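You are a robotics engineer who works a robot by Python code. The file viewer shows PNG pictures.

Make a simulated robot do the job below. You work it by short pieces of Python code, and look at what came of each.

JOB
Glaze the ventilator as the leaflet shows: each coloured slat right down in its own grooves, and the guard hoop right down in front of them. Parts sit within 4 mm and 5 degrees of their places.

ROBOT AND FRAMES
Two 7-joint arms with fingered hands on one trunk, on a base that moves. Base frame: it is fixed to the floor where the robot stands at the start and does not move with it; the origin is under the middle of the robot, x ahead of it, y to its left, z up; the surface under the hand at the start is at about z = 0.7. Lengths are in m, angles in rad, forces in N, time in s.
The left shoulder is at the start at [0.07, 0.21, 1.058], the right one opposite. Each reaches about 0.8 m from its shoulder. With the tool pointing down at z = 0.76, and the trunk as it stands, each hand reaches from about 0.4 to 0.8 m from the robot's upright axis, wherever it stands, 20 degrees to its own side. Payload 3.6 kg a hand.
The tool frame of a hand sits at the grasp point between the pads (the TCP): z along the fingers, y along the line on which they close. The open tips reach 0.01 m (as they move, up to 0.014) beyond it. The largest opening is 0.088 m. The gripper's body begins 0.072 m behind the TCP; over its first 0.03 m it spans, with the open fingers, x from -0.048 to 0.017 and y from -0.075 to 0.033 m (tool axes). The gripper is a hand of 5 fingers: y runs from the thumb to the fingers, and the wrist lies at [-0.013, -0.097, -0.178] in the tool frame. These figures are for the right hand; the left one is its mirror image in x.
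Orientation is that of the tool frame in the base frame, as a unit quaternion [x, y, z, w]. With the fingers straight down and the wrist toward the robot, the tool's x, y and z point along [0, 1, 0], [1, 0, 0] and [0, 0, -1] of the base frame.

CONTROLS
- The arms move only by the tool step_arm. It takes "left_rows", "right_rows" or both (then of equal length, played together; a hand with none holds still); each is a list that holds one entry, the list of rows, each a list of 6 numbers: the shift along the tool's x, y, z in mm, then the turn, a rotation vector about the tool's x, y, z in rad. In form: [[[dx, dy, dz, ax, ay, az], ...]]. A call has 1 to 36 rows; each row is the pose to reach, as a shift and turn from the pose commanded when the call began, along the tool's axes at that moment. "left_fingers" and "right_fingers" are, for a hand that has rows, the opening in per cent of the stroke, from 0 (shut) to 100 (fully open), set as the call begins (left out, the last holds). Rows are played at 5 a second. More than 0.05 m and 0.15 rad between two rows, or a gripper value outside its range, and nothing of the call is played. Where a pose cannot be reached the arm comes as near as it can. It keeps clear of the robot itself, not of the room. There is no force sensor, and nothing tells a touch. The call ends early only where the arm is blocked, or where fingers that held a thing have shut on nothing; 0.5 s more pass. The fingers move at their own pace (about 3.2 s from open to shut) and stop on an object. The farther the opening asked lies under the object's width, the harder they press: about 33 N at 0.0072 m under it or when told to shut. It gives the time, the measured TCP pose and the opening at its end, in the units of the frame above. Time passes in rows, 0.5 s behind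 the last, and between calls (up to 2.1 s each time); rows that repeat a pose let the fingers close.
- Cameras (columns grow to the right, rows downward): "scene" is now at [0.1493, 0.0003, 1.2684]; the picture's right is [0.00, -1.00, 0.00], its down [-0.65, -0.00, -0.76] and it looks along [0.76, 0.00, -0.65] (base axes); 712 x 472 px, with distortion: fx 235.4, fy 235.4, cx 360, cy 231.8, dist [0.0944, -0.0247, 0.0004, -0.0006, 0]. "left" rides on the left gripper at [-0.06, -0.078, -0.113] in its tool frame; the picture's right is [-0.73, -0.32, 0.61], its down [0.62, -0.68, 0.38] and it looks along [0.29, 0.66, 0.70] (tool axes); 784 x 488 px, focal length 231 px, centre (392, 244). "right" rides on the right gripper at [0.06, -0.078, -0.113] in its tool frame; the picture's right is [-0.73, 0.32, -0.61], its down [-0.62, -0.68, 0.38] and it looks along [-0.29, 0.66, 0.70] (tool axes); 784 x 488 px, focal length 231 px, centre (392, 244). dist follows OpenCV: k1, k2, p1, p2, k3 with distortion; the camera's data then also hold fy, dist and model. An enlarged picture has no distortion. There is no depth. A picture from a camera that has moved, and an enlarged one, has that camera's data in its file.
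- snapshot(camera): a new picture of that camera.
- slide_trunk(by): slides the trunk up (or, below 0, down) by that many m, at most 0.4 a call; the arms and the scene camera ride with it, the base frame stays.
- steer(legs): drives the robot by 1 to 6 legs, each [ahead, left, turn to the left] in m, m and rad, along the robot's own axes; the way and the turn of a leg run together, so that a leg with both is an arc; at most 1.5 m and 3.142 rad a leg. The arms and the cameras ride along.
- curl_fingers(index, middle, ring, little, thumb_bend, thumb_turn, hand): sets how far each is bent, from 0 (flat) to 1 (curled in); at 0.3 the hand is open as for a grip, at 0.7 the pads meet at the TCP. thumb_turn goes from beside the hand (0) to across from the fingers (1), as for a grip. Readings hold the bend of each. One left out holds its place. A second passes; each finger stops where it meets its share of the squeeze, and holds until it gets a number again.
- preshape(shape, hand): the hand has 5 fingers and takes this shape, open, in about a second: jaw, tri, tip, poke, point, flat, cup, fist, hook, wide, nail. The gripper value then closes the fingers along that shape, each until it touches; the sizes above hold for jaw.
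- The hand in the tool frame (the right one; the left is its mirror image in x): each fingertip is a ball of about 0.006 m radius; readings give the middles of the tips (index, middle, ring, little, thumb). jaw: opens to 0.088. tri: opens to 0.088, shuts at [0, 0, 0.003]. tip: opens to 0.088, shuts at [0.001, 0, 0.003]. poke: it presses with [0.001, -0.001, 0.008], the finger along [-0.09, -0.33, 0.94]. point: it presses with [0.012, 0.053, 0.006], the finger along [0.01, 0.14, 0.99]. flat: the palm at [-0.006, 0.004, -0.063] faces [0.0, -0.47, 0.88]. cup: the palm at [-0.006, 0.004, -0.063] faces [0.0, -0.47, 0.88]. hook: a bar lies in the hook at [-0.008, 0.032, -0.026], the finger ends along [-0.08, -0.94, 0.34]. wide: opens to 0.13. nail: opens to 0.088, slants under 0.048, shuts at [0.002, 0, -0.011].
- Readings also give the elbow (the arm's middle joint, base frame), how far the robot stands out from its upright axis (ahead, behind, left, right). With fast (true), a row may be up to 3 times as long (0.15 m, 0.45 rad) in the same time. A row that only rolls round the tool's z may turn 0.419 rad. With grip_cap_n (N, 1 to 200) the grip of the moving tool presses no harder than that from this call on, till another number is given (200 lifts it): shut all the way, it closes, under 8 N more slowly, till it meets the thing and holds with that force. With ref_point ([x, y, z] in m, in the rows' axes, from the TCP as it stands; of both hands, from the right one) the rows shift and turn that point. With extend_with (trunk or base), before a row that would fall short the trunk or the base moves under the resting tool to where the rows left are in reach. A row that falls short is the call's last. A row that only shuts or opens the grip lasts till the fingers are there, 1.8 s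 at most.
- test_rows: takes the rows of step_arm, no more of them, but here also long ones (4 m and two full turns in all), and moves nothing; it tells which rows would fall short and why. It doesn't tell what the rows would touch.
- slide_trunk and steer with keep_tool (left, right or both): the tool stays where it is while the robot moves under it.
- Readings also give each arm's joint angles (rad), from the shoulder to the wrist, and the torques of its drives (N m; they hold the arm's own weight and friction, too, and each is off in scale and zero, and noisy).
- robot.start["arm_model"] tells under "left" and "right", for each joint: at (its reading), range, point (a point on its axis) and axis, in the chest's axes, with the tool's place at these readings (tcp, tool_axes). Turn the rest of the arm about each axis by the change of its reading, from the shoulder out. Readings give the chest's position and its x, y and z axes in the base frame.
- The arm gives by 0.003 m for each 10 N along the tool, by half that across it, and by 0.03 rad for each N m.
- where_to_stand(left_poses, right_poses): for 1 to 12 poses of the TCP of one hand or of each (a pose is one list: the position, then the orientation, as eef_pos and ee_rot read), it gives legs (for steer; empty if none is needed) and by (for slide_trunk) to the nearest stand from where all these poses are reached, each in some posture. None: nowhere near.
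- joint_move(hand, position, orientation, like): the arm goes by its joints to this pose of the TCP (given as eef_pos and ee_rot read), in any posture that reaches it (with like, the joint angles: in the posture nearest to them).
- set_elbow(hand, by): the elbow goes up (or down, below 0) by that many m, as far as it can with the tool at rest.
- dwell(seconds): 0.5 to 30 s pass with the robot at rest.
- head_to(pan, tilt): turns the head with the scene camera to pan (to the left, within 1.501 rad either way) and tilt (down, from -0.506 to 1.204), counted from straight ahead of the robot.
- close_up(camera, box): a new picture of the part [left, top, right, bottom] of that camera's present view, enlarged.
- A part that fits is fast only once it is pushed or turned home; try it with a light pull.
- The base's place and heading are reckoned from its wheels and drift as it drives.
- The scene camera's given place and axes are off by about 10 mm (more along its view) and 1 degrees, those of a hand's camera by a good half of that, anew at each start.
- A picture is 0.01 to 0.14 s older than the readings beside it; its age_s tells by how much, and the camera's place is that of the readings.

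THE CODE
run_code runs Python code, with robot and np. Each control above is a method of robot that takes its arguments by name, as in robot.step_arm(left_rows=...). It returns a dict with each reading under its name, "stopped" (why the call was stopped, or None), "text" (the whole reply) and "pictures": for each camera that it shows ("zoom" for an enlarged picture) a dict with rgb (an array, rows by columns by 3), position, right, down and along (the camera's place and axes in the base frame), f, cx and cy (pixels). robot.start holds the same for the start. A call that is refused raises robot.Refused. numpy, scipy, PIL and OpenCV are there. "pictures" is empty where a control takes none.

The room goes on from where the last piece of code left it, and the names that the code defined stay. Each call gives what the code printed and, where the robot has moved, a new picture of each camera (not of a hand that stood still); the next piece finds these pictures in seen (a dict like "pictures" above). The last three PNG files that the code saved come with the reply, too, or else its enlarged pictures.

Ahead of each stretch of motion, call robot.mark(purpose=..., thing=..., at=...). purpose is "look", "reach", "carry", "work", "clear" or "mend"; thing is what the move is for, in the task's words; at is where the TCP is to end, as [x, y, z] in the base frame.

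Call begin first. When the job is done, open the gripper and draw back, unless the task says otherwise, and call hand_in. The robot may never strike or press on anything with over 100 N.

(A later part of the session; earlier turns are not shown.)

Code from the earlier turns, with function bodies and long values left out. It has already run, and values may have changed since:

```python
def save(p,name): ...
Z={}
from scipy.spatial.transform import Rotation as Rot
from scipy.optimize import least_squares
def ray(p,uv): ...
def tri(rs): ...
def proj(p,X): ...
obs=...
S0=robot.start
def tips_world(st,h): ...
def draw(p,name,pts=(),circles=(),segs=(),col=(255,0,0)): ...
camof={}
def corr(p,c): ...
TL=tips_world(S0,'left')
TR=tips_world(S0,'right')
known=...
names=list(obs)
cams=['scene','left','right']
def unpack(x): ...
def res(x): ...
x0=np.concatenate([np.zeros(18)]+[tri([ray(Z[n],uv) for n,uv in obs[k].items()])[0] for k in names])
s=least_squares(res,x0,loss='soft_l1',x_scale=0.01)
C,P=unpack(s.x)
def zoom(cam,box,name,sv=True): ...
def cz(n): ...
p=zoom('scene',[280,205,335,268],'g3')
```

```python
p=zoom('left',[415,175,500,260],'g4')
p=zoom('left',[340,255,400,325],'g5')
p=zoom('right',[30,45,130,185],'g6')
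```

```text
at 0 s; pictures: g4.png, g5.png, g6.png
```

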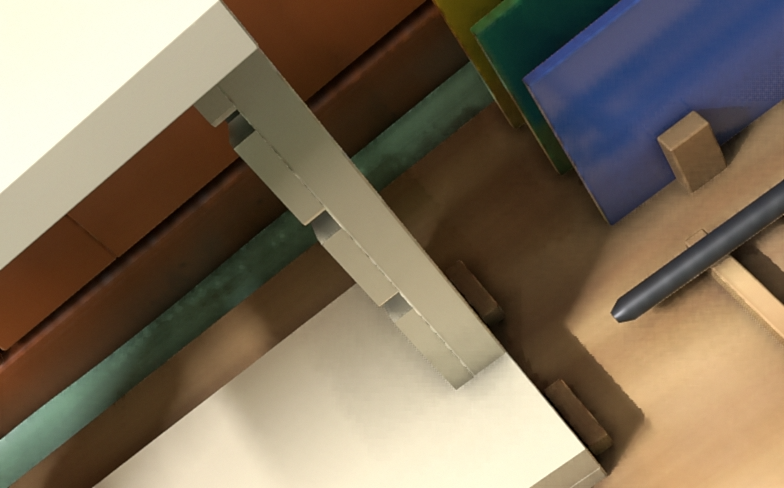

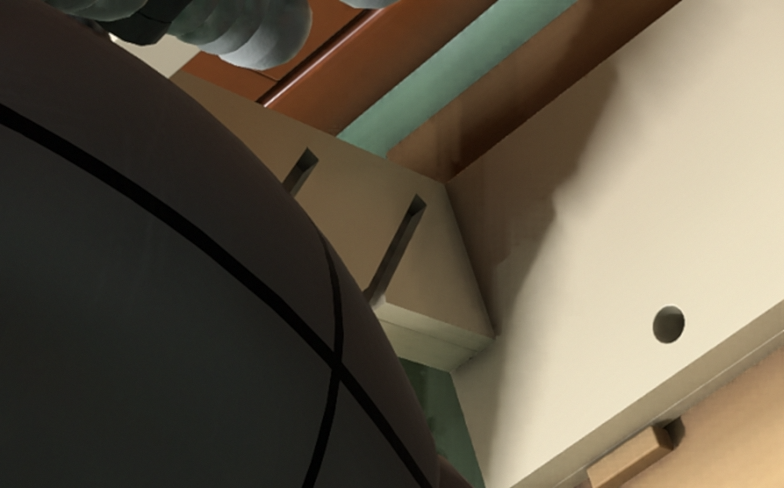

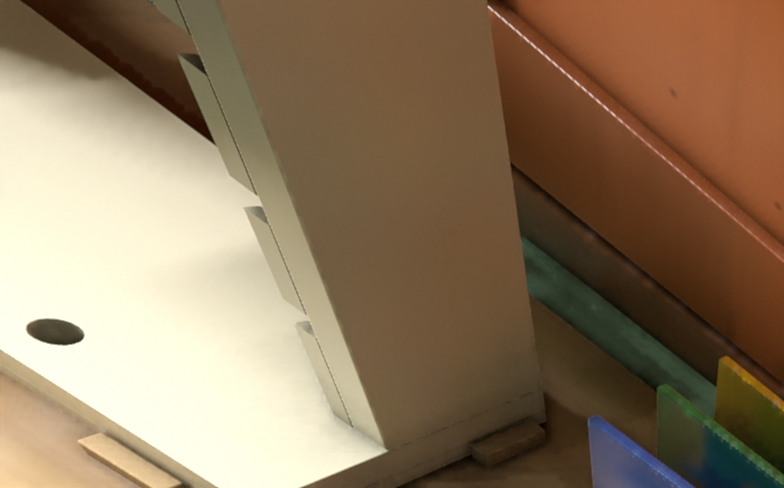

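```python
M0=dict(fx=.5896,fy=.3057,fz=.7257,yaw=0,W=.15,Wg=.134,Wi=.125,D=.12,Pu=.052,H=.268,T=.016,Hu=.018,Hv=.061,a=.6,ue=.11,we=.03,pitch=.06,gw=.007,mu=.08,ml=.065,cl=.06,
 rx=.708,ry=-.0416,rz=.802,ryaw=0,L=.132,SW=.1,sp=.034,st=.005)
def FP(M,u,v,w):
    c,s=np.cos(M['yaw']),np.sin(M['yaw'])
    return np.array([M['fx']+c*u-s*v,M['fy']+s*u+c*v,M['fz']+w])
def GP(M,i,v,back,n):
    # point in groove i: 'back' m up the groove from its end, n along upward normal
    a=M['a'];return FP(M,M['ue']-back*np.cos(a)+n*np.sin(a),v,M['we']+i*M['pitch']+back*np.sin(a)+n*np.cos(a))
def RP(M,u,v,w):
    c,s=np.cos(M['ryaw']),np.sin(M['ryaw'])
    return np.array([M['rx']+c*u-s*v,M['ry']+s*u+c*v,M['rz']+w])
def ev(M,e):
    d=dict(M);d.update(F=lambda *a:FP(M,*a),G=lambda *a:GP(M,*a),R=lambda *a:RP(M,*a));return eval(e,d)
OB=[
('g1','F(Pu,Wi,0)',(394,435)),('g1','F(Pu,W,0)',(273,438)),('g1','F(Pu,Wg,0)',(348,436)),('g1','F(D,Wi,0)',(553,166)),
('g1','G(0,Wi,0,gw/2)',(487,129)),('g1','G(0,Wi,0,-gw/2)',(487,162)),('g1','F(Pu,Wi,mu)',(225,152)),('g1','F(Pu,Wg,mu)',(178,154)),
('g1','F(Pu,Wi,ml)',(259,207)),('g1','F(Pu,Wg,ml)',(213,208)),
('g2','G(1,Wi,0,gw/2)',(504,344)),('g2','G(1,Wi,0,-gw/2)',(504,375)),('g2','F(Pu,Wi,mu+pitch)',(238,341)),('g2','F(Pu,Wg,mu+pitch)',(192,342)),
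('g2','F(Pu,Wi,ml+pitch)',(272,395)),('g2','F(Pu,Wg,ml+pitch)',(227,396)),('g2','G(2,Wi,0,gw/2)',(379,112)),('g2','G(2,Wi,0,-gw/2)',(379,144)),
('g1','G(0,Wi,cl,-gw/2)',(270,195)),('g2','G(1,Wi,cl,-gw/2)',(284,384)),('g2','G(2,Wi,cl,-gw/2)',(132,129)),
('g3','F(Pu,-Wi,0)',(345,445)),('g3','F(Pu,-Wg,0)',(365,445)),('g3','F(Pu,-W,0)',(401,444)),
('g3','F(Pu,-Wi,ml)',(318,340)),('g3','F(Pu,-Wi,mu)',(311,315)),('g3','F(Pu,-Wi,ml+pitch)',(288,226)),('g3','F(Pu,-Wi,mu+pitch)',(281,199)),
('g3','F(Pu,-Wi,ml+2*pitch)',(255,96)),('g3','F(Pu,-Wi,mu+2*pitch)',(246,66)),('g3','F(0,-W,H-T)',(246,9)),
('g4','F(Pu,-Wi,0)',(457,389)),('g4','F(Pu,-Wg,0)',(474,376)),('g4','F(Pu,-W,0)',(505,353)),
('g4','F(Pu,-Wi,ml)',(394,320)),('g4','F(Pu,-Wi,mu)',(381,306)),('g4','F(Pu,-Wi,ml+pitch)',(321,242)),('g4','F(Pu,-Wi,mu+pitch)',(305,225)),
('g4','F(Pu,-Wi,ml+2*pitch)',(234,149)),('g4','F(Pu,-Wi,mu+2*pitch)',(215,127)),('g4','F(0,-W,H-T)',(258,46)),('g4','F(0,-W,H)',(219,1)),('g4','F(0,-W,0)',(586,449)),
('g5','F(Pu,Wi,0)',(496,337)),('g5','F(Pu,W,0)',(451,372)),('g5','F(D,Wi,0)',(445,183)),('g5','G(0,Wi,0,gw/2)',(416,193)),('g5','G(0,Wi,0,-gw/2)',(427,205)),
('g5','G(1,Wi,0,gw/2)',(308,148)),('g5','G(1,Wi,0,-gw/2)',(319,160)),('g5','F(Hu,Hv,0)',(669,324)),
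('g6','F(Pu,-W,0)',(387,450)),('g6','F(Pu,-Wg,0)',(352,427)),('g6','F(Pu,-Wi,0)',(334,413)),('g6','F(Pu,-Wi,ml)',(296,323)),('g6','F(Pu,-Wi,ml+pitch)',(244,208)),('g6','F(Pu,-Wi,ml+2*pitch)',(178,54)),('g6','F(Hu,-Hv,0)',(55,331)),('g6','F(D,-W,0)',(541,392)),
('a','F(0,W,H)',(24,33)),('a','F(0,W,H-T)',(46,65)),('a','F(0,W,0)',(282,402)),('a','F(Hu,Hv,0)',(436,378)),('a','F(Hu,-Hv,0)',(633,375)),
('j','F(Hu,Hv,H)',(261,178)),('j','F(Hu,-Hv,H)',(567,171)),('j','F(0,W,H)',(15,205)),
('b','F(D,-W,H)',(360,30)),('g','F(D,-W,H)',(337,28)),('b','F(0,-W,H)',(323,125)),('b','F(0,-W,0)',(398,411)),('d','F(0,-W,0)',(169,443)),
('n','F(Hu,-Hv,H)',(474.5,54)),('g','F(Hu,-Hv,0)',(466,341)),
]
for nm,u in (('b','-sp-st/2'),('g','-st/2'),('y','sp-st/2')):
    for e,v in (('TL','L'),('TR','-L')):
        for k,uv in obs[nm+e].items(): OB.append((k,f'R({u},{v},0)',uv))
for e,v in (('BL','L'),('BR','-L')):
    for k,uv in obs['b'+e].items(): OB.append((k,f'R(-sp-st/2,{v},-SW)',uv))
keys=[k for k in M0 if k!='st']
OBc=[(k,compile(e,'','eval'),np.array(uv)) for k,e,uv in OB]
def unpack(x):
    C={c:x[6*i:6*i+6] for i,c in enumerate(cams)}
    M=dict(M0);M.update(zip(keys,x[18:]));return C,M
def res(x):
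    C,M=unpack(x);r=[]
    Q={k:corr(Z[k],C[Z[k]['cam']]) for k in set(o[0] for o in OB+known)}
    for k,e,uv in OBc: r+=list((proj(Q[k],ev(M,e))-uv)/1.5)
    for k,X,uv in known:
        s=Q[k]['f']*0.001/np.linalg.norm(X-Q[k]['position'])
        r+=list((proj(Q[k],X)-uv)/s)
    for c in cams:
        s=1 if c=='scene' else 0.6
        r+=list(C[c]/(s*np.array([.008,.008,.02,.017,.017,.017])))
    return np.array(r)
x0=np.concatenate([C[c] for c in cams]+[[M0[k] for k in keys]])
s=least_squares(res,x0,loss='soft_l1',x_scale=0.01)
C,M=unpack(s.x)
cov=np.linalg.inv(s.jac.T@s.jac);sd=np.sqrt(np.diag(cov))
print(C,sd[:18]);print(s.cost)
for k,e in zip(keys,sd[18:]): print(k,round(M[k],4),round(e,4))
for i,o in enumerate(OB):
    if np.abs(s.fun[2*i:2*i+2]).max()>1.6: print(o,s.fun[2*i:2*i+2]*1.5)
```

```text
{'scene': array([-0.004 , -0.004 ,  0.0027, -0.0029, -0.0105,  0.0251]), 'left': array([-0.0027, -0.0019,  0.0138,  0.0033,  0.0048, -0.0157]), 'right': array([-0.0019,  0.0018, -0.0014,  0.0041,  0.0078, -0.0085])} [0.0014 0.0008 0.0006 0.0019 0.0024 0.0016 0.0006 0.0006 0.001  0.0022 0.0018 0.0018 0.0006 0.0009 0.0013 0.0034 0.002  0.0018]
52.1111178459841
fx 0.5898 0.0016
fy 0.305 0.0012
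fz 0.7313 0.0024
yaw -0.0101 0.0026
W 0.1491 0.0007
Wg 0.1347 0.0006
Wi 0.1264 0.0006
D 0.1207 0.0007
Pu 0.0505 0.0004
H 0.2641 0.0012
T 0.0176 0.0004
Hu 0.016 0.0004
Hv 0.0606 0.0004
a 0.6957 0.0041
ue 0.1074 0.0006
we 0.0185 0.0003
pitch 0.0585 0.0003
gw 0.0062 0.0002
mu 0.0727 0.0004
ml 0.0596 0.0004
cl 0.0667 0.0004
rx 0.7094 0.002
ry -0.0396 0.0006
rz 0.8051 0.0021
ryaw -0.0086 0.0033
L 0.1317 0.0006
SW 0.0992 0.0014
sp 0.0341 0.0004
('g4', 'F(Pu,-Wi,mu+2*pitch)', (215, 127)) [-2.6291 -2.337 ]
('g6', 'F(D,-W,0)', (541, 392)) [ 0.2333 -4.4643]
('b', 'F(0,-W,0)', (398, 411)) [-4.3028 -1.1151]
('h', 'R(-sp-st/2,L,0)', (208, 366)) [2.1249 5.3402]
('h', 'R(-sp-st/2,-L,0)', (602, 64)) [ 0.0793 -3.3239]
('h', 'R(-st/2,L,0)', (184, 343)) [-0.4863  3.0152]
('h', 'R(sp-st/2,-L,0)', (501, 39)) [-0.1205 -2.8198]
('c', 'R(-sp-st/2,-L,-SW)', (584, 290)) [-2.7366 -2.4569]
('h', 'R(-sp-st/2,-L,-SW)', (591, 188)) [-1.5682  2.4061]
at 0 s; pictures: none, as the robot has not moved
```

```python
p=zoom('left',[570,65,630,105],'s1')
p=zoom('scene',[305,250,460,335],'s2')
p=zoom('left',[630,110,745,185],'s3')
```

```text
at 0 s; pictures: s1.png, s2.png, s3.png
```

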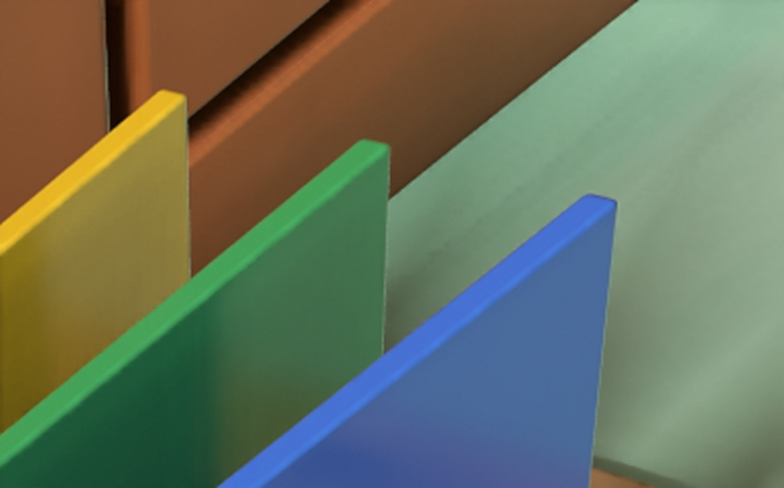

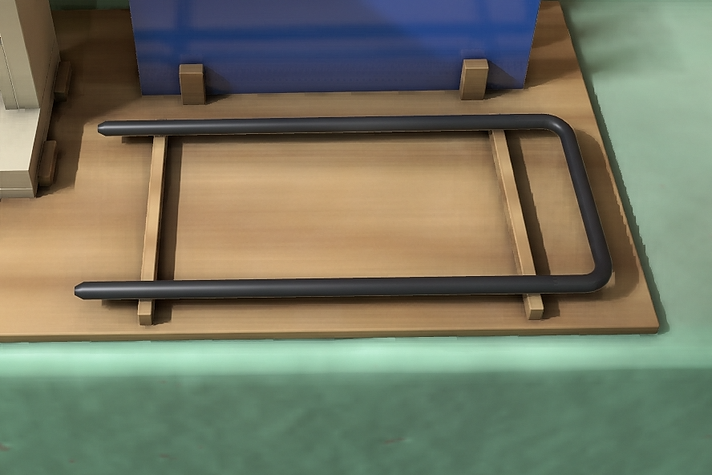

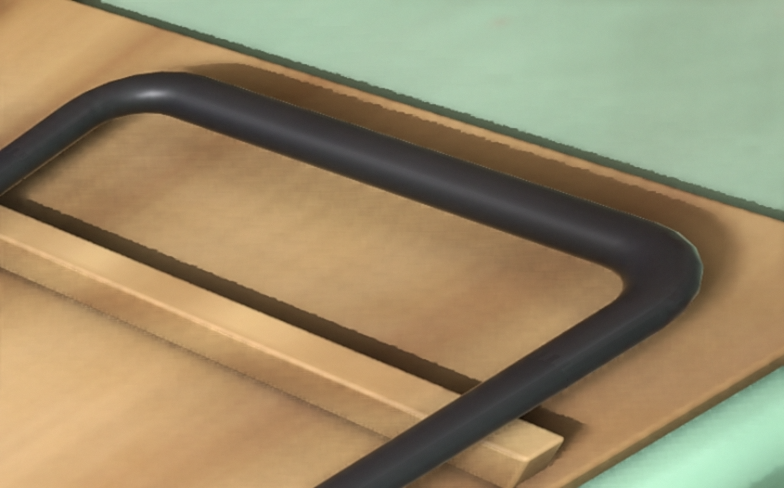

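```python
def onz(n,uv,z):
    o,d=ray(cz(n),uv);return o+d*(z-o[2])/d[2]
def T(**k): 
    X,e=tri([ray(cz(n),uv) for n,uv in k.items()]);return X,np.round(np.array(e)*1000,1)
print('thick',onz('s1',(587,193),M['rz']),onz('s1',(619,200),M['rz']),onz('s1',(363,138),M['rz']),onz('s1',(391,145),M['rz']),onz('s1',(163,88),M['rz']),onz('s1',(187,95),M['rz']))
print('far',T(s2=(98,129),e=(95,211),i=(88,333),g4=(614,316)))
print('near',T(s2=(75,290),f=(70,158),i=(192,444)))
print('board corner',T(s2=(659,326),f=(571,460),i=(781,126)))
print('rail',T(s2=(544,308),s3=(564,440)))
hz=0.724
for uv in [(330,123),(330,286),(578,170),(596,250),(587,210),(578,210),(596,210),(330,277),(330,296),(520,121),(560,284)]: print(uv,onz('s2',uv,hz))
print('counter edge',onz('s2',(350,368),0.70))
print('wall',onz('s1',(500,112),0.70),onz('c',(660,144),0.70),onz('g3',(100,250),.70))
print('door panel corner',T(e=(553,172),h=(276,117),b=(648,143)))
print('hole dia',onz('j',(552,172),M['fz']+M['H']),onz('j',(583,171),M['fz']+M['H']),onz('g5',(653,326),M['fz']),onz('g5',(685,322),M['fz']))
AM=robot.start['arm_model']
def fk(h,q,full=False):
    m=AM[h];R=np.eye(3);t=np.zeros(3);pts=[]
    for i in range(7):
        a=np.array(m['axis'][i]);a=a/np.linalg.norm(a);p=np.array(m['point'][i])
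        pts.append(R@p+t)
        Ri=Rot.from_rotvec(a*(q[i]-m['at'][i])).as_matrix()
        t=t+R@(p-Ri@p);R=R@Ri
    X=R@np.array(m['tcp'])+t;Rt=R@np.array(m['tool_axes']).T
    return (X,Rt,pts) if full else (X,Rt)
def ik(h,X,R,chest,q0=None,w=0.002):
    m=AM[h];lo,hi=np.array(m['range']).T
    q0=np.clip(np.array(m['at'] if q0 is None else q0),lo+1e-3,hi-1e-3)
    def f(q):
        x,r=fk(h,q);return np.concatenate([(x+chest-X),0.3*Rot.from_matrix(r@R.T).as_rotvec(),w*((q-(lo+hi)/2)/((hi-lo)/2))**3])
    s=least_squares(f,q0,bounds=(lo,hi))
    return s.x,np.linalg.norm(s.fun[:6]),fk(h,s.x,True)[2][3]+chest
Rdown=np.array([[0,1,0],[1,0,0],[0,0,-1.]])
def Rp(deg_below,yaw=0):  # tool z pitched this far below horizontal, pointing ahead
    return Rot.from_euler('z',yaw).as_matrix()@Rot.from_euler('y',-np.radians(90-deg_below)).as_matrix()@Rdown
poses={'yel':([.7435,-.04,.795],Rdown),'yelup':([.7435,-.04,.91],Rdown),'blueup':([.675,-.04,.91],Rdown),'g0pre':([.56,.305,.865],Rp(40)),'g0':([.63,.305,.806],Rp(40)),'g2pre':([.56,.305,.98],Rp(40)),
'hoop':([.567,-.19,.724],Rp(90,-np.pi/2)),'hoop20':([.567,-.19,.724],Rp(110,-np.pi/2)),'hooptop':([.606,.305,1.31],Rp(20)),'hoopend':([.606,.305,1.02],Rp(20))}
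for ch in ([.08,.28,1.058],[.10,.30,1.058],[.10,.24,1.058],[.06,.22,1.058]):
    print(ch)
    for n,(X,R) in poses.items():
        q,e,el=ik('right',np.array(X),R,np.array(ch));print('  ',n,np.round(q,2),round(e,4),np.round(el,2))
```

```text
thick [ 0.6751 -0.1707  0.8051] [ 0.6707 -0.1708  0.8051] [ 0.7093 -0.1711  0.8051] [ 0.7048 -0.171   0.8051] [ 0.7435 -0.1716  0.8051] [ 0.7391 -0.1714  0.8051]
far (array([0.629 , 0.1169, 0.7221]), array([0.6, 1.1, 1. , 1. ]))
near (array([0.5078, 0.1172, 0.7237]), array([0.9, 1.6, 2. ]))
board corner (array([ 0.49  , -0.2127,  0.7048]), array([1.6, 1.2, 2.7]))
rail (array([ 0.4943, -0.1474,  0.7149]), array([0.6, 0.6]))
(330, 123) [ 0.6273 -0.0348  0.724 ]
(330, 286) [ 0.5061 -0.0275  0.724 ]
(578, 170) [ 0.5845 -0.1862  0.724 ]
(596, 250) [ 0.5261 -0.1831  0.724 ]
(587, 210) [ 0.5543 -0.1846  0.724 ]
(578, 210) [ 0.5545 -0.1793  0.724 ]
(596, 210) [ 0.5542 -0.19    0.724 ]
(330, 277) [ 0.5119 -0.0279  0.724 ]
(330, 296) [ 0.4996 -0.0271  0.724 ]
(520, 121) [ 0.6253 -0.1581  0.724 ]
(560, 284) [ 0.5042 -0.1575  0.724 ]
counter edge [ 0.4692 -0.0369  0.7   ]
wall [ 0.79   -0.2716  0.7   ] [ 0.7906 -0.2415  0.7   ] [0.7969 0.3287 0.7   ]
door panel corner (array([ 0.7931, -0.0558,  0.8365]), array([1.7, 1. , 1.8]))
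hole dia [0.605  0.2504 0.9954] [0.6051 0.2383 0.9954] [0.609  0.3711 0.7313] [0.6033 0.3597 0.7313]
[0.08, 0.28, 1.058]
   yel [ 1.33  0.84 -1.46  1.24  1.13 -0.88  0.53] 0.0 [ 0.37 -0.14  1.01]
   yelup [ 1.68  0.86 -1.67  1.28  1.35 -1.    0.5 ] 0.0 [ 0.37 -0.14  1.08]
   blueup [ 1.74  1.07 -1.71  1.65  1.27 -1.05  0.68] 0.0 [ 0.32 -0.19  1.08]
   g0pre [ 0.07 -0.06 -0.81  2.11 -1.01 -1.03  0.76] 0.0 [0.19 0.11 0.76]
   g0 [ 0.25  0.03 -0.81  1.79 -1.   -0.95  1.06] 0.0 [0.24 0.08 0.77]
   g2pre [ 2.6  -0.34 -2.41  2.25  0.8  -1.41  2.85] 0.0001 [0.31 0.19 1.29]
   hoop [ 1.69  1.03 -2.27  1.56  1.08 -1.36  2.29] 0.0 [ 0.33 -0.18  1.06]
   hoop20 [ 1.54  1.17 -1.97  1.45  1.31 -1.24  1.95] 0.0 [ 0.29 -0.2   1.04]
   hooptop [ 2.64  0.24 -1.97  1.85  0.64 -1.35  1.89] 0.0 [0.3  0.02 1.32]
   hoopend [ 0.44 -0.06 -0.8   2.1  -1.   -1.03  0.76] 0.0 [0.3  0.11 0.79]
[0.1, 0.3, 1.058]
   yel [ 1.31  0.93 -1.44  1.33  1.13 -0.88  0.53] 0.0 [ 0.37 -0.14  1.01]
   yelup [ 1.69  0.95 -1.66  1.37  1.35 -1.01  0.5 ] 0.0 [ 0.37 -0.14  1.08]
   blueup [ 1.72  1.16 -1.68  1.71  1.27 -1.06  0.64] 0.0 [ 0.31 -0.18  1.08]
   g0pre [-0.01 -0.02 -0.79  2.21 -1.01 -1.01  0.72] 0.0 [0.18 0.12 0.75]
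   g0 [ 0.16  0.06 -0.77  1.9  -0.99 -0.93  1.01] 0.0 [0.24 0.09 0.76]
   g2pre [ 2.68 -0.37 -2.41  2.35  0.81 -1.41  2.95] 0.0001 [0.31 0.22 1.3 ]
   hoop [ 1.66  1.13 -2.21  1.62  1.01 -1.38  2.26] 0.0 [ 0.32 -0.18  1.05]
   hoop20 [ 1.5   1.26 -1.91  1.49  1.28 -1.25  1.92] 0.0 [ 0.29 -0.19  1.04]
   hooptop [ 2.7   0.31 -1.97  1.95  0.66 -1.36  1.9 ] 0.0 [0.31 0.02 1.33]
   hoopend [ 0.36 -0.04 -0.78  2.21 -0.98 -1.01  0.69] 0.0 [0.3  0.12 0.78]
[0.1, 0.24, 1.058]
   yel [ 1.37  0.85 -1.53  1.41  1.04 -0.91  0.73] 0.0 [ 0.39 -0.18  1.01]
   yelup [ 1.73  0.87 -1.73  1.45  1.29 -1.02  0.69] 0.0 [ 0.39 -0.19  1.09]
   blueup [ 1.8   1.05 -1.78  1.79  1.21 -1.08  0.85] 0.0 [ 0.34 -0.22  1.09]
   g0pre [ 0.05 -0.14 -0.91  2.05 -1.13 -1.06  0.8 ] 0.0 [0.2  0.1  0.76]
   g0 [ 0.24 -0.06 -0.88  1.75 -1.09 -1.    1.08] 0.0 [0.26 0.07 0.77]
   g2pre [ 2.63 -0.4  -2.29  2.18  0.92 -1.41  2.79] 0.0051 [0.32 0.17 1.29]
   hoop [ 1.78  0.98 -2.39  1.72  1.11 -1.39  2.45] 0.0 [ 0.35 -0.22  1.08]
   hoop20 [ 1.59  1.2  -2.03  1.64  1.27 -1.28  2.12] 0.0 [ 0.3  -0.25  1.05]
   hooptop [ 2.73  0.1  -1.99  1.8   0.75 -1.35  1.95] 0.0 [0.3  0.02 1.34]
   hoopend [ 0.43 -0.15 -0.9   2.05 -1.11 -1.07  0.78] 0.0 [0.31 0.1  0.79]
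[0.06, 0.22, 1.058]
   yel [ 1.37  0.69 -1.51  1.18  1.09 -0.9   0.64] 0.0 [ 0.38 -0.16  1.01]
   yelup [ 1.7   0.71 -1.7   1.22  1.33 -1.01  0.61] 0.0 [ 0.38 -0.17  1.09]
   blueup [ 1.78  0.91 -1.78  1.61  1.24 -1.05  0.82] 0.0 [ 0.33 -0.22  1.1 ]
   g0pre [ 0.21 -0.17 -0.9   1.89 -1.07 -1.09  0.87] 0.0 [0.21 0.08 0.77]
   g0 [ 0.4  -0.09 -0.91  1.56 -1.04 -1.02  1.18] 0.0 [0.26 0.06 0.79]
   g2pre [ 2.49 -0.38 -2.33  2.01  0.85 -1.41  2.67] 0.0001 [0.31 0.14 1.27]
   hoop [ 1.76  0.83 -2.39  1.56  1.21 -1.35  2.43] 0.0 [ 0.35 -0.2   1.08]
   hoop20 [ 1.62  1.04 -2.08  1.49  1.35 -1.25  2.11] 0.0 [ 0.3  -0.24  1.05]
   hooptop [ 2.58  0.05 -1.95  1.62  0.66 -1.33  1.87] 0.0 [0.3  0.02 1.31]
   hoopend [ 0.56 -0.16 -0.89  1.87 -1.08 -1.08  0.9 ] 0.0 [0.3  0.08 0.82]
at 0 s; pictures: none, as the robot has not moved
```

```python
for h,chs in (('right',([.04,.30,1.058],[.04,.30,.98],[.05,.36,1.0])),('left',([.04,-.04,1.058],[.05,0,1.0]))):
  for ch in chs:
    print(h,ch);q=None
    for n,(X,R) in poses.items():
        m=AM[h];lo,hi=np.array(m['range']).T
        def f(q):
            x,r,pts=fk(h,q,True)
            sh=pts[1];el=pts[3];wr=pts[5];a=(wr-sh)/np.linalg.norm(wr-sh);e=el-sh-a*((el-sh)@a);e/=np.linalg.norm(e)
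            return np.concatenate([(x+ch-X),0.3*Rot.from_matrix(r@R.T).as_rotvec(),0.002*((q-(lo+hi)/2)/((hi-lo)/2))**5,[0.003*(e[2]+0.5)]])
        s=least_squares(f,np.array([1.3,.9,-1.4,1.5,.5,-.9,.8]),bounds=(lo,hi))
        print('  ',n,np.round(s.x,2),round(np.linalg.norm(s.fun[:6]),4),np.round(fk(h,s.x,True)[2][3]+ch,2))
print(robot.where_to_stand(right_poses=[list(X)+list(Rot.from_matrix(R).as_quat()) for X,R in poses.values()])['text'])
print(robot.where_to_stand(left_poses=[list(X)+list(Rot.from_matrix(R).as_quat()) for X,R in poses.values()])['text'])
```

```text
right [0.04, 0.3, 1.058]
   yel [ 1.14  0.62 -0.92  0.9   0.96 -1.01  0.17] 0.0 [ 0.35 -0.07  0.97]
   yelup [ 1.41  0.68 -1.1   0.95  1.12 -1.16  0.22] 0.0 [ 0.36 -0.08  1.03]
   blueup [ 1.36  0.95 -1.15  1.41  1.14 -1.21  0.44] 0.0 [ 0.31 -0.14  1.03]
   g0pre [ 0.26  0.08 -0.82  2.05 -0.86 -1.11  0.87] 0.0 [0.21 0.09 0.77]
   g0 [ 0.56  0.23 -1.05  1.71 -0.8  -1.11  1.31] 0.0 [0.28 0.04 0.81]
   g2pre [ 0.36 -0.19 -0.66  2.18 -0.72 -1.24  0.42] 0.0 [0.24 0.17 0.79]
   hoop [ 1.44  0.99 -1.89  1.32  0.99 -1.41  2.09] 0.0001 [ 0.3  -0.15  1.02]
   hoop20 [ 1.22  1.06 -1.48  1.18  1.19 -1.36  1.76] 0.0 [ 0.27 -0.16  1.  ]
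   hooptop [ 2.23  0.36 -1.6   1.77  0.36 -1.41  1.54] 0.0001 [0.34 0.01 1.24]
   hoopend [ 0.68  0.16 -0.91  2.02 -0.85 -1.17  0.99] 0.0 [0.32 0.06 0.83]
right [0.04, 0.3, 0.98]
   yel [ 1.31  0.67 -1.03  0.96  1.06 -1.12  0.21] 0.0 [ 0.36 -0.08  0.93]
   yelup [ 1.63  0.66 -1.26  0.86  1.26 -1.24  0.19] 0.0 [ 0.37 -0.08  1.01]
   blueup [ 1.68  0.94 -1.4   1.35  1.32 -1.25  0.43] 0.0 [ 0.31 -0.14  1.01]
   g0pre [ 0.3  -0.11 -0.7   2.16 -0.75 -1.18  0.54] 0.0 [0.22 0.14 0.7 ]
   g0 [ 0.59  0.18 -0.92  1.86 -0.66 -1.18  1.04] 0.0 [0.29 0.06 0.74]
   g2pre [ 2.51  0.09 -2.27  2.18  0.67 -1.41  2.39] 0.0001 [0.3  0.08 1.22]
   hoop [ 1.87  0.99 -2.29  1.43  1.21 -1.41  2.09] 0.0001 [ 0.29 -0.15  1.02]
   hoop20 [ 1.67  1.11 -1.92  1.28  1.39 -1.39  1.78] 0.0 [ 0.27 -0.17  0.99]
   hooptop [ 2.02  0.23 -1.11  1.55  0.24 -1.41  1.07] 0.0001 [0.38 0.05 1.12]
   hoopend [ 0.79  0.04 -0.77  2.05 -0.7  -1.21  0.75] 0.0 [0.34 0.1  0.78]
right [0.05, 0.36, 1.0]
   yel [ 1.26  0.73 -0.96  0.87  1.11 -1.07  0.04] 0.0 [ 0.36 -0.04  0.94]
   yelup [ 1.58  0.73 -1.19  0.8   1.28 -1.21  0.04] 0.0 [ 0.36 -0.04  1.01]
   blueup [ 1.57  1.03 -1.29  1.31  1.33 -1.23  0.27] 0.0 [ 0.3  -0.1   1.01]
   g0pre [ 0.2   0.05 -0.6   2.3  -0.64 -1.12  0.53] 0.0 [0.2  0.15 0.7 ]
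   g0 [ 0.54  0.39 -0.91  1.98 -0.61 -1.14  1.12] 0.0 [0.28 0.06 0.76]
   g2pre [ 2.56  0.18 -2.43  2.35  0.53 -1.41  2.51] 0.0001 [0.3  0.11 1.24]
   hoop [ 1.59  1.12 -1.93  1.31  1.03 -1.41  1.91] 0.0001 [ 0.28 -0.11  0.99]
   hoop20 [ 1.43  1.14 -1.63  1.1   1.3  -1.38  1.58] 0.0 [ 0.27 -0.12  0.98]
   hooptop [ 2.05  0.46 -1.21  1.76  0.34 -1.39  1.17] 0.0001 [0.37 0.04 1.14]
   hoopend [ 0.72  0.25 -0.73  2.21 -0.61 -1.2   0.8 ] 0.0 [0.33 0.09 0.79]
left [0.04, -0.04, 1.058]
   yel [ 1.27 -0.02 -1.18  0.72  0.65 -1.1   0.78] 0.0 [0.4  0.14 0.98]
   yelup [ 1.5   0.01 -1.25  0.78  0.86 -1.26  0.77] 0.0 [0.41 0.15 1.05]
   blueup [ 1.6   0.23 -1.52  1.3   1.01 -1.33  1.12] 0.0 [0.41 0.21 1.07]
   g0pre [-0.25  0.81  0.13  2.17 -0.02 -0.47  0.84] 0.0 [0.08 0.4  0.85]
   g0 [ 0.04  0.78 -0.17  1.81 -0.32 -0.33  1.09] 0.0 [0.15 0.38 0.84]
   g2pre [ 1.67  1.63 -1.81  2.31 -0.14 -0.68  1.67] 0.0 [0.12 0.48 1.05]
   hoop [ 1.11 -0.06 -1.29  0.91  1.47 -1.02 -0.78] 0.0 [0.38 0.12 0.93]
   hoop20 [ 1.24 -0.33 -1.4   0.55  1.37 -1.22 -0.74] 0.0001 [0.38 0.04 0.97]
   hooptop [ 1.46  1.15 -0.64  1.88  0.62 -0.84  0.75] 0.0 [0.25 0.44 1.07]
   hoopend [ 0.09  1.01 -0.01  2.13 -0.39 -0.48  1.34] 0.0 [0.15 0.43 0.9 ]
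left [0.05, 0, 1.0]
   yel [ 1.39 -0.09 -1.23  0.72  0.72 -1.2   0.83] 0.0 [0.42 0.15 0.96]
   yelup [ 1.63 -0.12 -1.26  0.63  0.93 -1.32  0.75] 0.0 [0.42 0.14 1.03]
   blueup [ 1.76  0.12 -1.58  1.21  1.17 -1.36  1.13] 0.0 [0.42 0.22 1.06]
   g0pre [-0.15  0.92  0.07  2.36 -0.01 -0.73  0.93] 0.0 [0.12 0.46 0.81]
   g0 [ 0.11  0.86 -0.24  2.03 -0.21 -0.57  1.05] 0.0 [0.17 0.44 0.8 ]
   g2pre [ 0.18  1.14  0.09  2.41  0.37 -0.98  0.91] 0.0 [0.17 0.49 0.88]
   hoop [ 1.22 -0.14 -1.31  0.92  1.49 -1.06 -0.65] 0.0 [0.4  0.14 0.91]
   hoop20 [ 1.4  -0.4  -1.55  0.55  1.59 -1.24 -0.66] 0.0043 [0.38 0.06 0.95]
   hooptop [ 1.74  1.02 -0.78  1.81  0.65 -1.    0.73] 0.0 [0.29 0.46 1.05]
   hoopend [ 0.32  1.06 -0.14  2.26 -0.17 -0.71  1.2 ] 0.0 [0.19 0.48 0.87]
legs: [[0.0, 0.075, 0.0], [0.0, 0.0, 0.524]]
by: 0.0
legs: [[0.15, -0.15, 0.0]]
by: 0.0
at 0 s; pictures: scene
```

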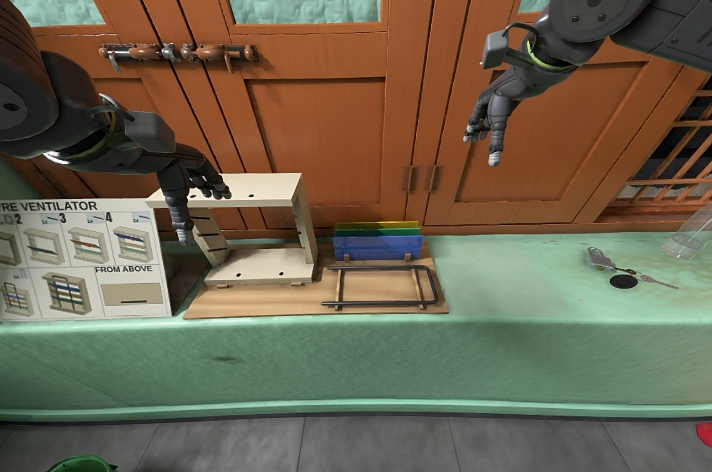

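```python
h='left'
for ch in ([.07,-.08,1.058],[.08,-.11,1.058],[.10,-.13,1.058]):
    print(h,ch);q=None
    for n,(X,R) in poses.items():
        m=AM[h];lo,hi=np.array(m['range']).T
        def f(q):
            x,r,pts=fk(h,q,True)
            sh=pts[1];el=pts[3];wr=pts[5];a=(wr-sh)/np.linalg.norm(wr-sh);e=el-sh-a*((el-sh)@a);e/=np.linalg.norm(e)
            return np.concatenate([(x+ch-X),0.3*Rot.from_matrix(r@R.T).as_rotvec(),0.002*((q-(lo+hi)/2)/((hi-lo)/2))**5,[0.003*(e[2]+0.5)]])
        s=least_squares(f,np.array([1.3,.9,-1.4,1.5,.5,-.9,.8]),bounds=(lo,hi))
        print('  ',n,np.round(s.x,2),round(np.linalg.norm(s.fun[:6]),4),np.round(fk(h,s.x,True)[2][3]+ch,2))
p=zoom('left',[560,330,784,488],'t1')
p=zoom('scene',[0,330,712,472],'t2')
```

```text
left [0.07, -0.08, 1.058]
   yel [ 1.23  0.21 -1.25  1.1   0.67 -1.2   0.9 ] 0.0 [0.43 0.17 0.97]
   yelup [ 1.53  0.25 -1.39  1.15  0.96 -1.3   0.92] 0.0 [0.44 0.18 1.05]
   blueup [ 1.65  0.41 -1.59  1.55  1.05 -1.33  1.21] 0.0 [0.43 0.22 1.08]
   g0pre [ 1.39  1.66 -1.97  2.17 -0.87 -0.71  2.27] 0.0 [0.14 0.44 1.05]
   g0 [-0.12  0.77  0.04  1.84 -0.02 -0.22  0.78] 0.0 [0.14 0.34 0.84]
   g2pre [ 2.09  1.85 -2.15  2.31  0.02 -0.51  1.4 ] 0.0 [0.09 0.43 1.01]
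   hoop [ 1.05  0.14 -1.28  1.25  1.39 -1.04 -0.64] 0.0 [0.41 0.14 0.91]
   hoop20 [ 1.22 -0.05 -1.48  1.06  1.35 -1.23 -0.5 ] 0.0 [0.43 0.09 0.96]
   hooptop [ 1.37  1.3  -0.54  1.9   0.77 -0.77  0.69] 0.0 [0.24 0.42 1.06]
   hoopend [ 1.64  1.64 -1.88  2.16 -0.88 -0.72  2.28] 0.0 [0.15 0.44 1.05]
left [0.08, -0.11, 1.058]
   yel [ 1.22  0.32 -1.26  1.23  0.69 -1.22  0.91] 0.0 [0.43 0.17 0.96]
   yelup [ 1.54  0.36 -1.42  1.27  0.99 -1.3   0.94] 0.0 [0.44 0.18 1.05]
   blueup [ 1.66  0.51 -1.6   1.64  1.05 -1.32  1.21] 0.0 [0.43 0.22 1.08]
   g0pre [ 1.67  1.76 -2.21  2.13 -0.98 -0.58  2.34] 0.0 [0.12 0.41 1.04]
   g0 [-0.17  0.76  0.14  1.81  0.39 -0.16  0.39] 0.0 [0.14 0.32 0.84]
   g2pre [ 2.2   1.96 -2.19  2.26  0.27 -0.4   1.1 ] 0.0 [0.08 0.39 0.99]
   hoop [ 1.02  0.24 -1.27  1.38  1.38 -1.05 -0.61] 0.0 [0.41 0.15 0.91]
   hoop20 [ 1.22  0.08 -1.5   1.23  1.35 -1.23 -0.44] 0.0 [0.44 0.09 0.95]
   hooptop [ 1.31  1.38 -0.48  1.86  0.88 -0.69  0.62] 0.0 [0.22 0.4  1.06]
   hoopend [ 1.91  1.73 -2.11  2.12 -0.98 -0.6   2.36] 0.0 [0.13 0.41 1.04]
left [0.1, -0.13, 1.058]
   yel [ 1.21  0.43 -1.29  1.38  0.71 -1.24  0.97] 0.0 [0.44 0.18 0.97]
   yelup [ 1.56  0.47 -1.46  1.42  1.01 -1.3   1.  ] 0.0 [0.45 0.19 1.06]
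   blueup [ 1.69  0.6  -1.63  1.76  1.06 -1.32  1.25] 0.0 [0.44 0.23 1.09]
   g0pre [ 2.34  2.17 -2.57  2.12 -0.41 -0.17  1.48] 0.0001 [0.07 0.34 0.93]
   g0 [-0.25  0.74  0.25  1.82  0.87 -0.16 -0.1 ] 0.0 [0.14 0.29 0.84]
   g2pre [ 2.25  2.08 -2.16  2.26  0.58 -0.36  0.74] 0.0 [0.08 0.36 0.97]
   hoop [ 0.99  0.33 -1.27  1.52  1.35 -1.06 -0.56] 0.0 [0.42 0.15 0.9 ]
   hoop20 [ 1.21  0.17 -1.51  1.4   1.33 -1.23 -0.37] 0.0 [0.46 0.1  0.95]
   hooptop [ 1.12  1.45 -0.29  1.87  0.99 -0.65  0.56] 0.0 [0.22 0.38 1.06]
   hoopend [ 2.17  1.87 -2.29  2.12 -1.03 -0.44  2.35] 0.0 [0.12 0.38 1.  ]
at 0 s; pictures: t1.png, t2.png
```

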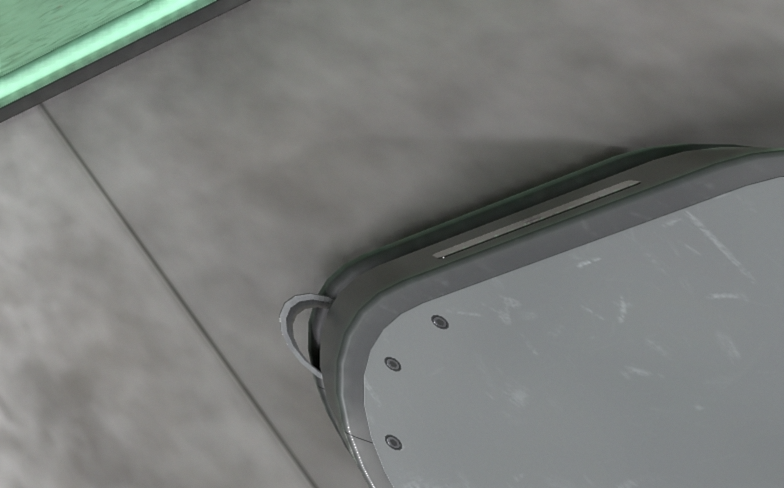

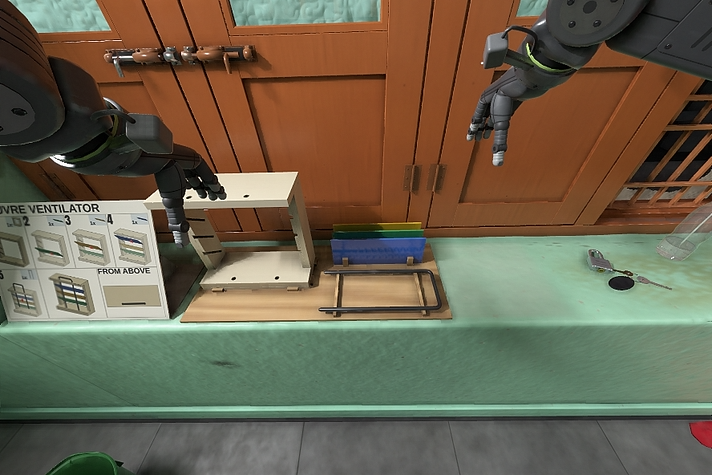

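```python
print('leaflet',onz('t2',(170,319),.70))
robot.mark(purpose='reach',thing='green slat',at=[0.708,-0.04,0.796])
r=robot.steer(legs=[[0.07,-0.07,0]])
print(r['text']); ST=r
```

```text
leaflet [0.5032 0.5012 0.7   ]
time: 1.9
left_eef_pos: [0.4939, 0.1438, 1.0815]
left_ee_rot: [0.708, 0.706, -0.001, 0.0]
left_gripper_width: 0.0875
left_shape: jaw
left_bend: [0.3, 0.3, 0.3, 0.3, 0.3, 0.97]
left_fingertips: [[-0.0057, 0.0491, 0.0015], [0.0086, 0.0497, 0.0033], [0.0229, 0.0496, -0.0004], [0.0361, 0.048, -0.0154], [0.0003, -0.0499, 0.001]]
left_joint angles: [2.595, 1.073, -1.974, 2.196, 1.676, -1.414, 1.079]
left_joint torques: [6.43, -6.34, 4.26, -2.98, -0.41, 0.34, -0.05]
left_elbow: [0.2399, 0.3959, 1.1937]
right_eef_pos: [0.6134, -0.2614, 1.1133]
right_ee_rot: [0.708, 0.706, -0.001, -0.001]
right_gripper_width: 0.0876
right_shape: jaw
right_bend: [0.3, 0.3, 0.3, 0.3, 0.3, 0.97]
right_fingertips: [[0.0052, 0.0488, 0.0025], [-0.009, 0.0504, 0.0025], [-0.023, 0.0504, -0.0003], [-0.036, 0.0477, -0.0158], [0.0003, -0.0496, 0.0013]]
right_joint angles: [2.269, 0.798, -1.763, 1.695, 1.588, -1.414, 0.894]
right_joint torques: [10.52, -2.43, 4.89, -2.09, -0.4, 0.38, 0.08]
right_elbow: [0.3228, -0.4796, 1.2063]
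trunk travel left (down, up): [-0.594, 0.346]
robot x, y, heading: [0.072, -0.0686, -0.006]
stands out: [0.606, 0.267, 0.538, 0.48]
chest position: [0.0737, -0.0691, 1.0565]
chest axes: [[1.0, -0.0011, -0.0017], [0.0011, 1.0, -0.0006], [0.0017, 0.0006, 1.0]]
head pan, tilt: [0.0, 0.702]
at 2 s; pictures: scene, right, left
```

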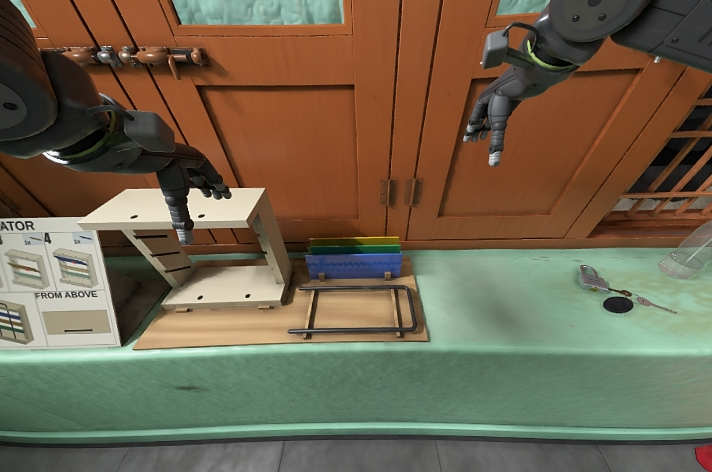

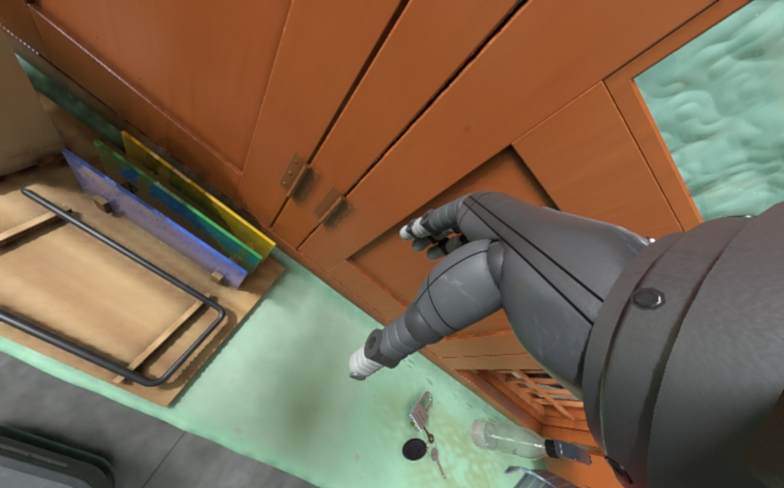

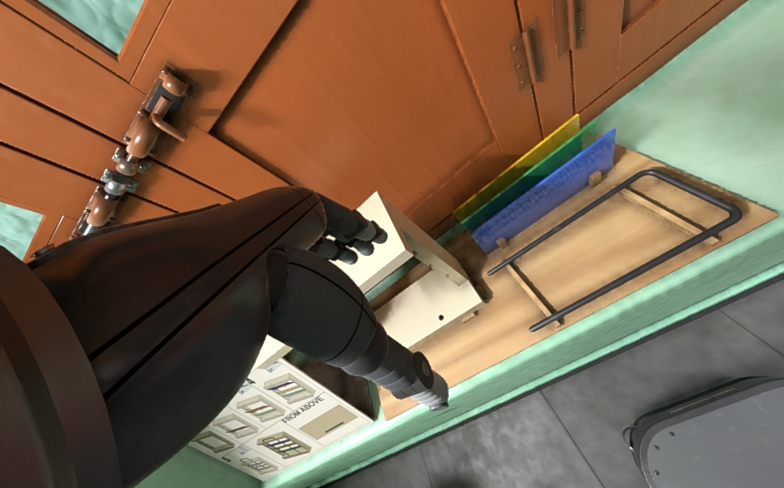

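```python
for k in cams:
    a=S0['pictures'][k];b=seen[k]
    print(k,b['position']-a['position'],b['right']-a['right'],b['along']-a['along'])
def box3(f,u0,u1,v0,v1,w0,w1):
    S=[]
    for v in (v0,v1):
        for w in (w0,w1): S.append((f(u0,v,w),f(u1,v,w)))
    for u in (u0,u1):
        for w in (w0,w1): S.append((f(u,v0,w),f(u,v1,w)))
        for v in (v0,v1): S.append((f(u,v,w0),f(u,v,w1)))
    return S
for k in Z: Z[k]['grp']=0
GRP=1
def zoom(cam,box,name,sv=True):
    r=robot.close_up(camera=cam,box=[float(b) for b in box])
    p=dict(r['pictures']['zoom']); p['cam']=cam; p['grp']=GRP; p['st']=ST; Z[name]=p
    if sv: save(p,name+'.png')
    return p
zoom('scene',[75,180,215,320],'A1')
zoom('scene',[190,180,310,320],'A2')
zoom('scene',[280,230,435,345],'A3');
```

```text
scene [ 0.0707 -0.0698  0.0001] [-0.0011  0.      0.0004] [ 0.0004 -0.001   0.0005]
left [ 0.0717 -0.0699  0.0011] [-0.0005  0.      0.0003] [ 0.0021 -0.0024  0.001 ]
right [ 0.0692 -0.0727  0.0013] [ 0.0011 -0.0006 -0.0013] [-0.0004  0.0015 -0.001 ]
at 2 s; pictures: A1.png, A2.png, A3.png
```

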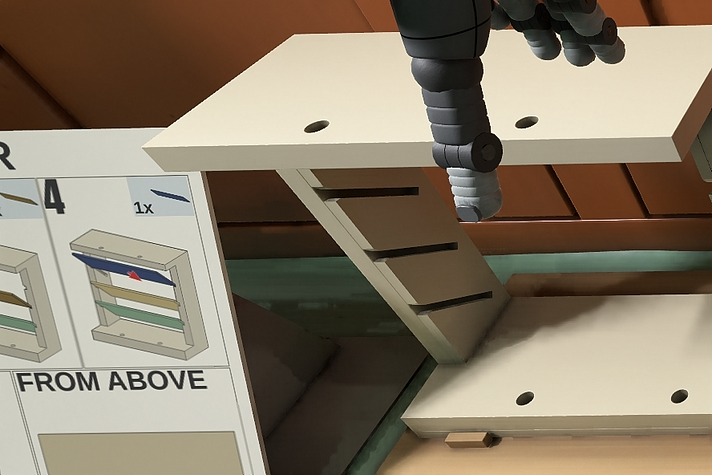

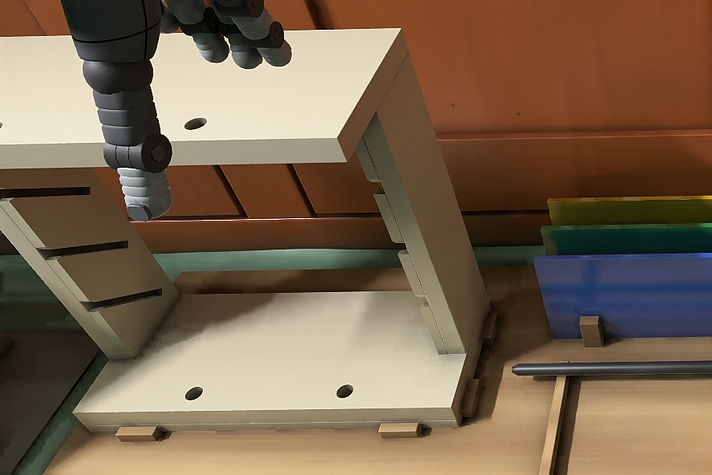

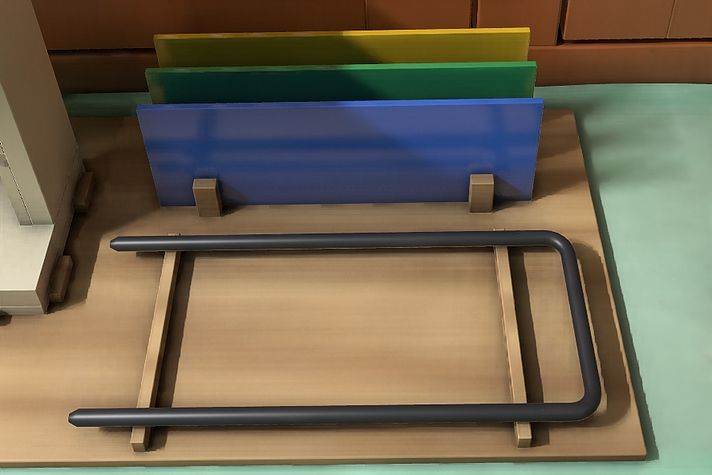

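```python
zoom('left',[360,180,560,340],'A4')
zoom('left',[445,105,635,260],'A5')
zoom('right',[55,120,290,295],'A6');
```

```text
at 2 s; pictures: A4.png, A5.png, A6.png
```

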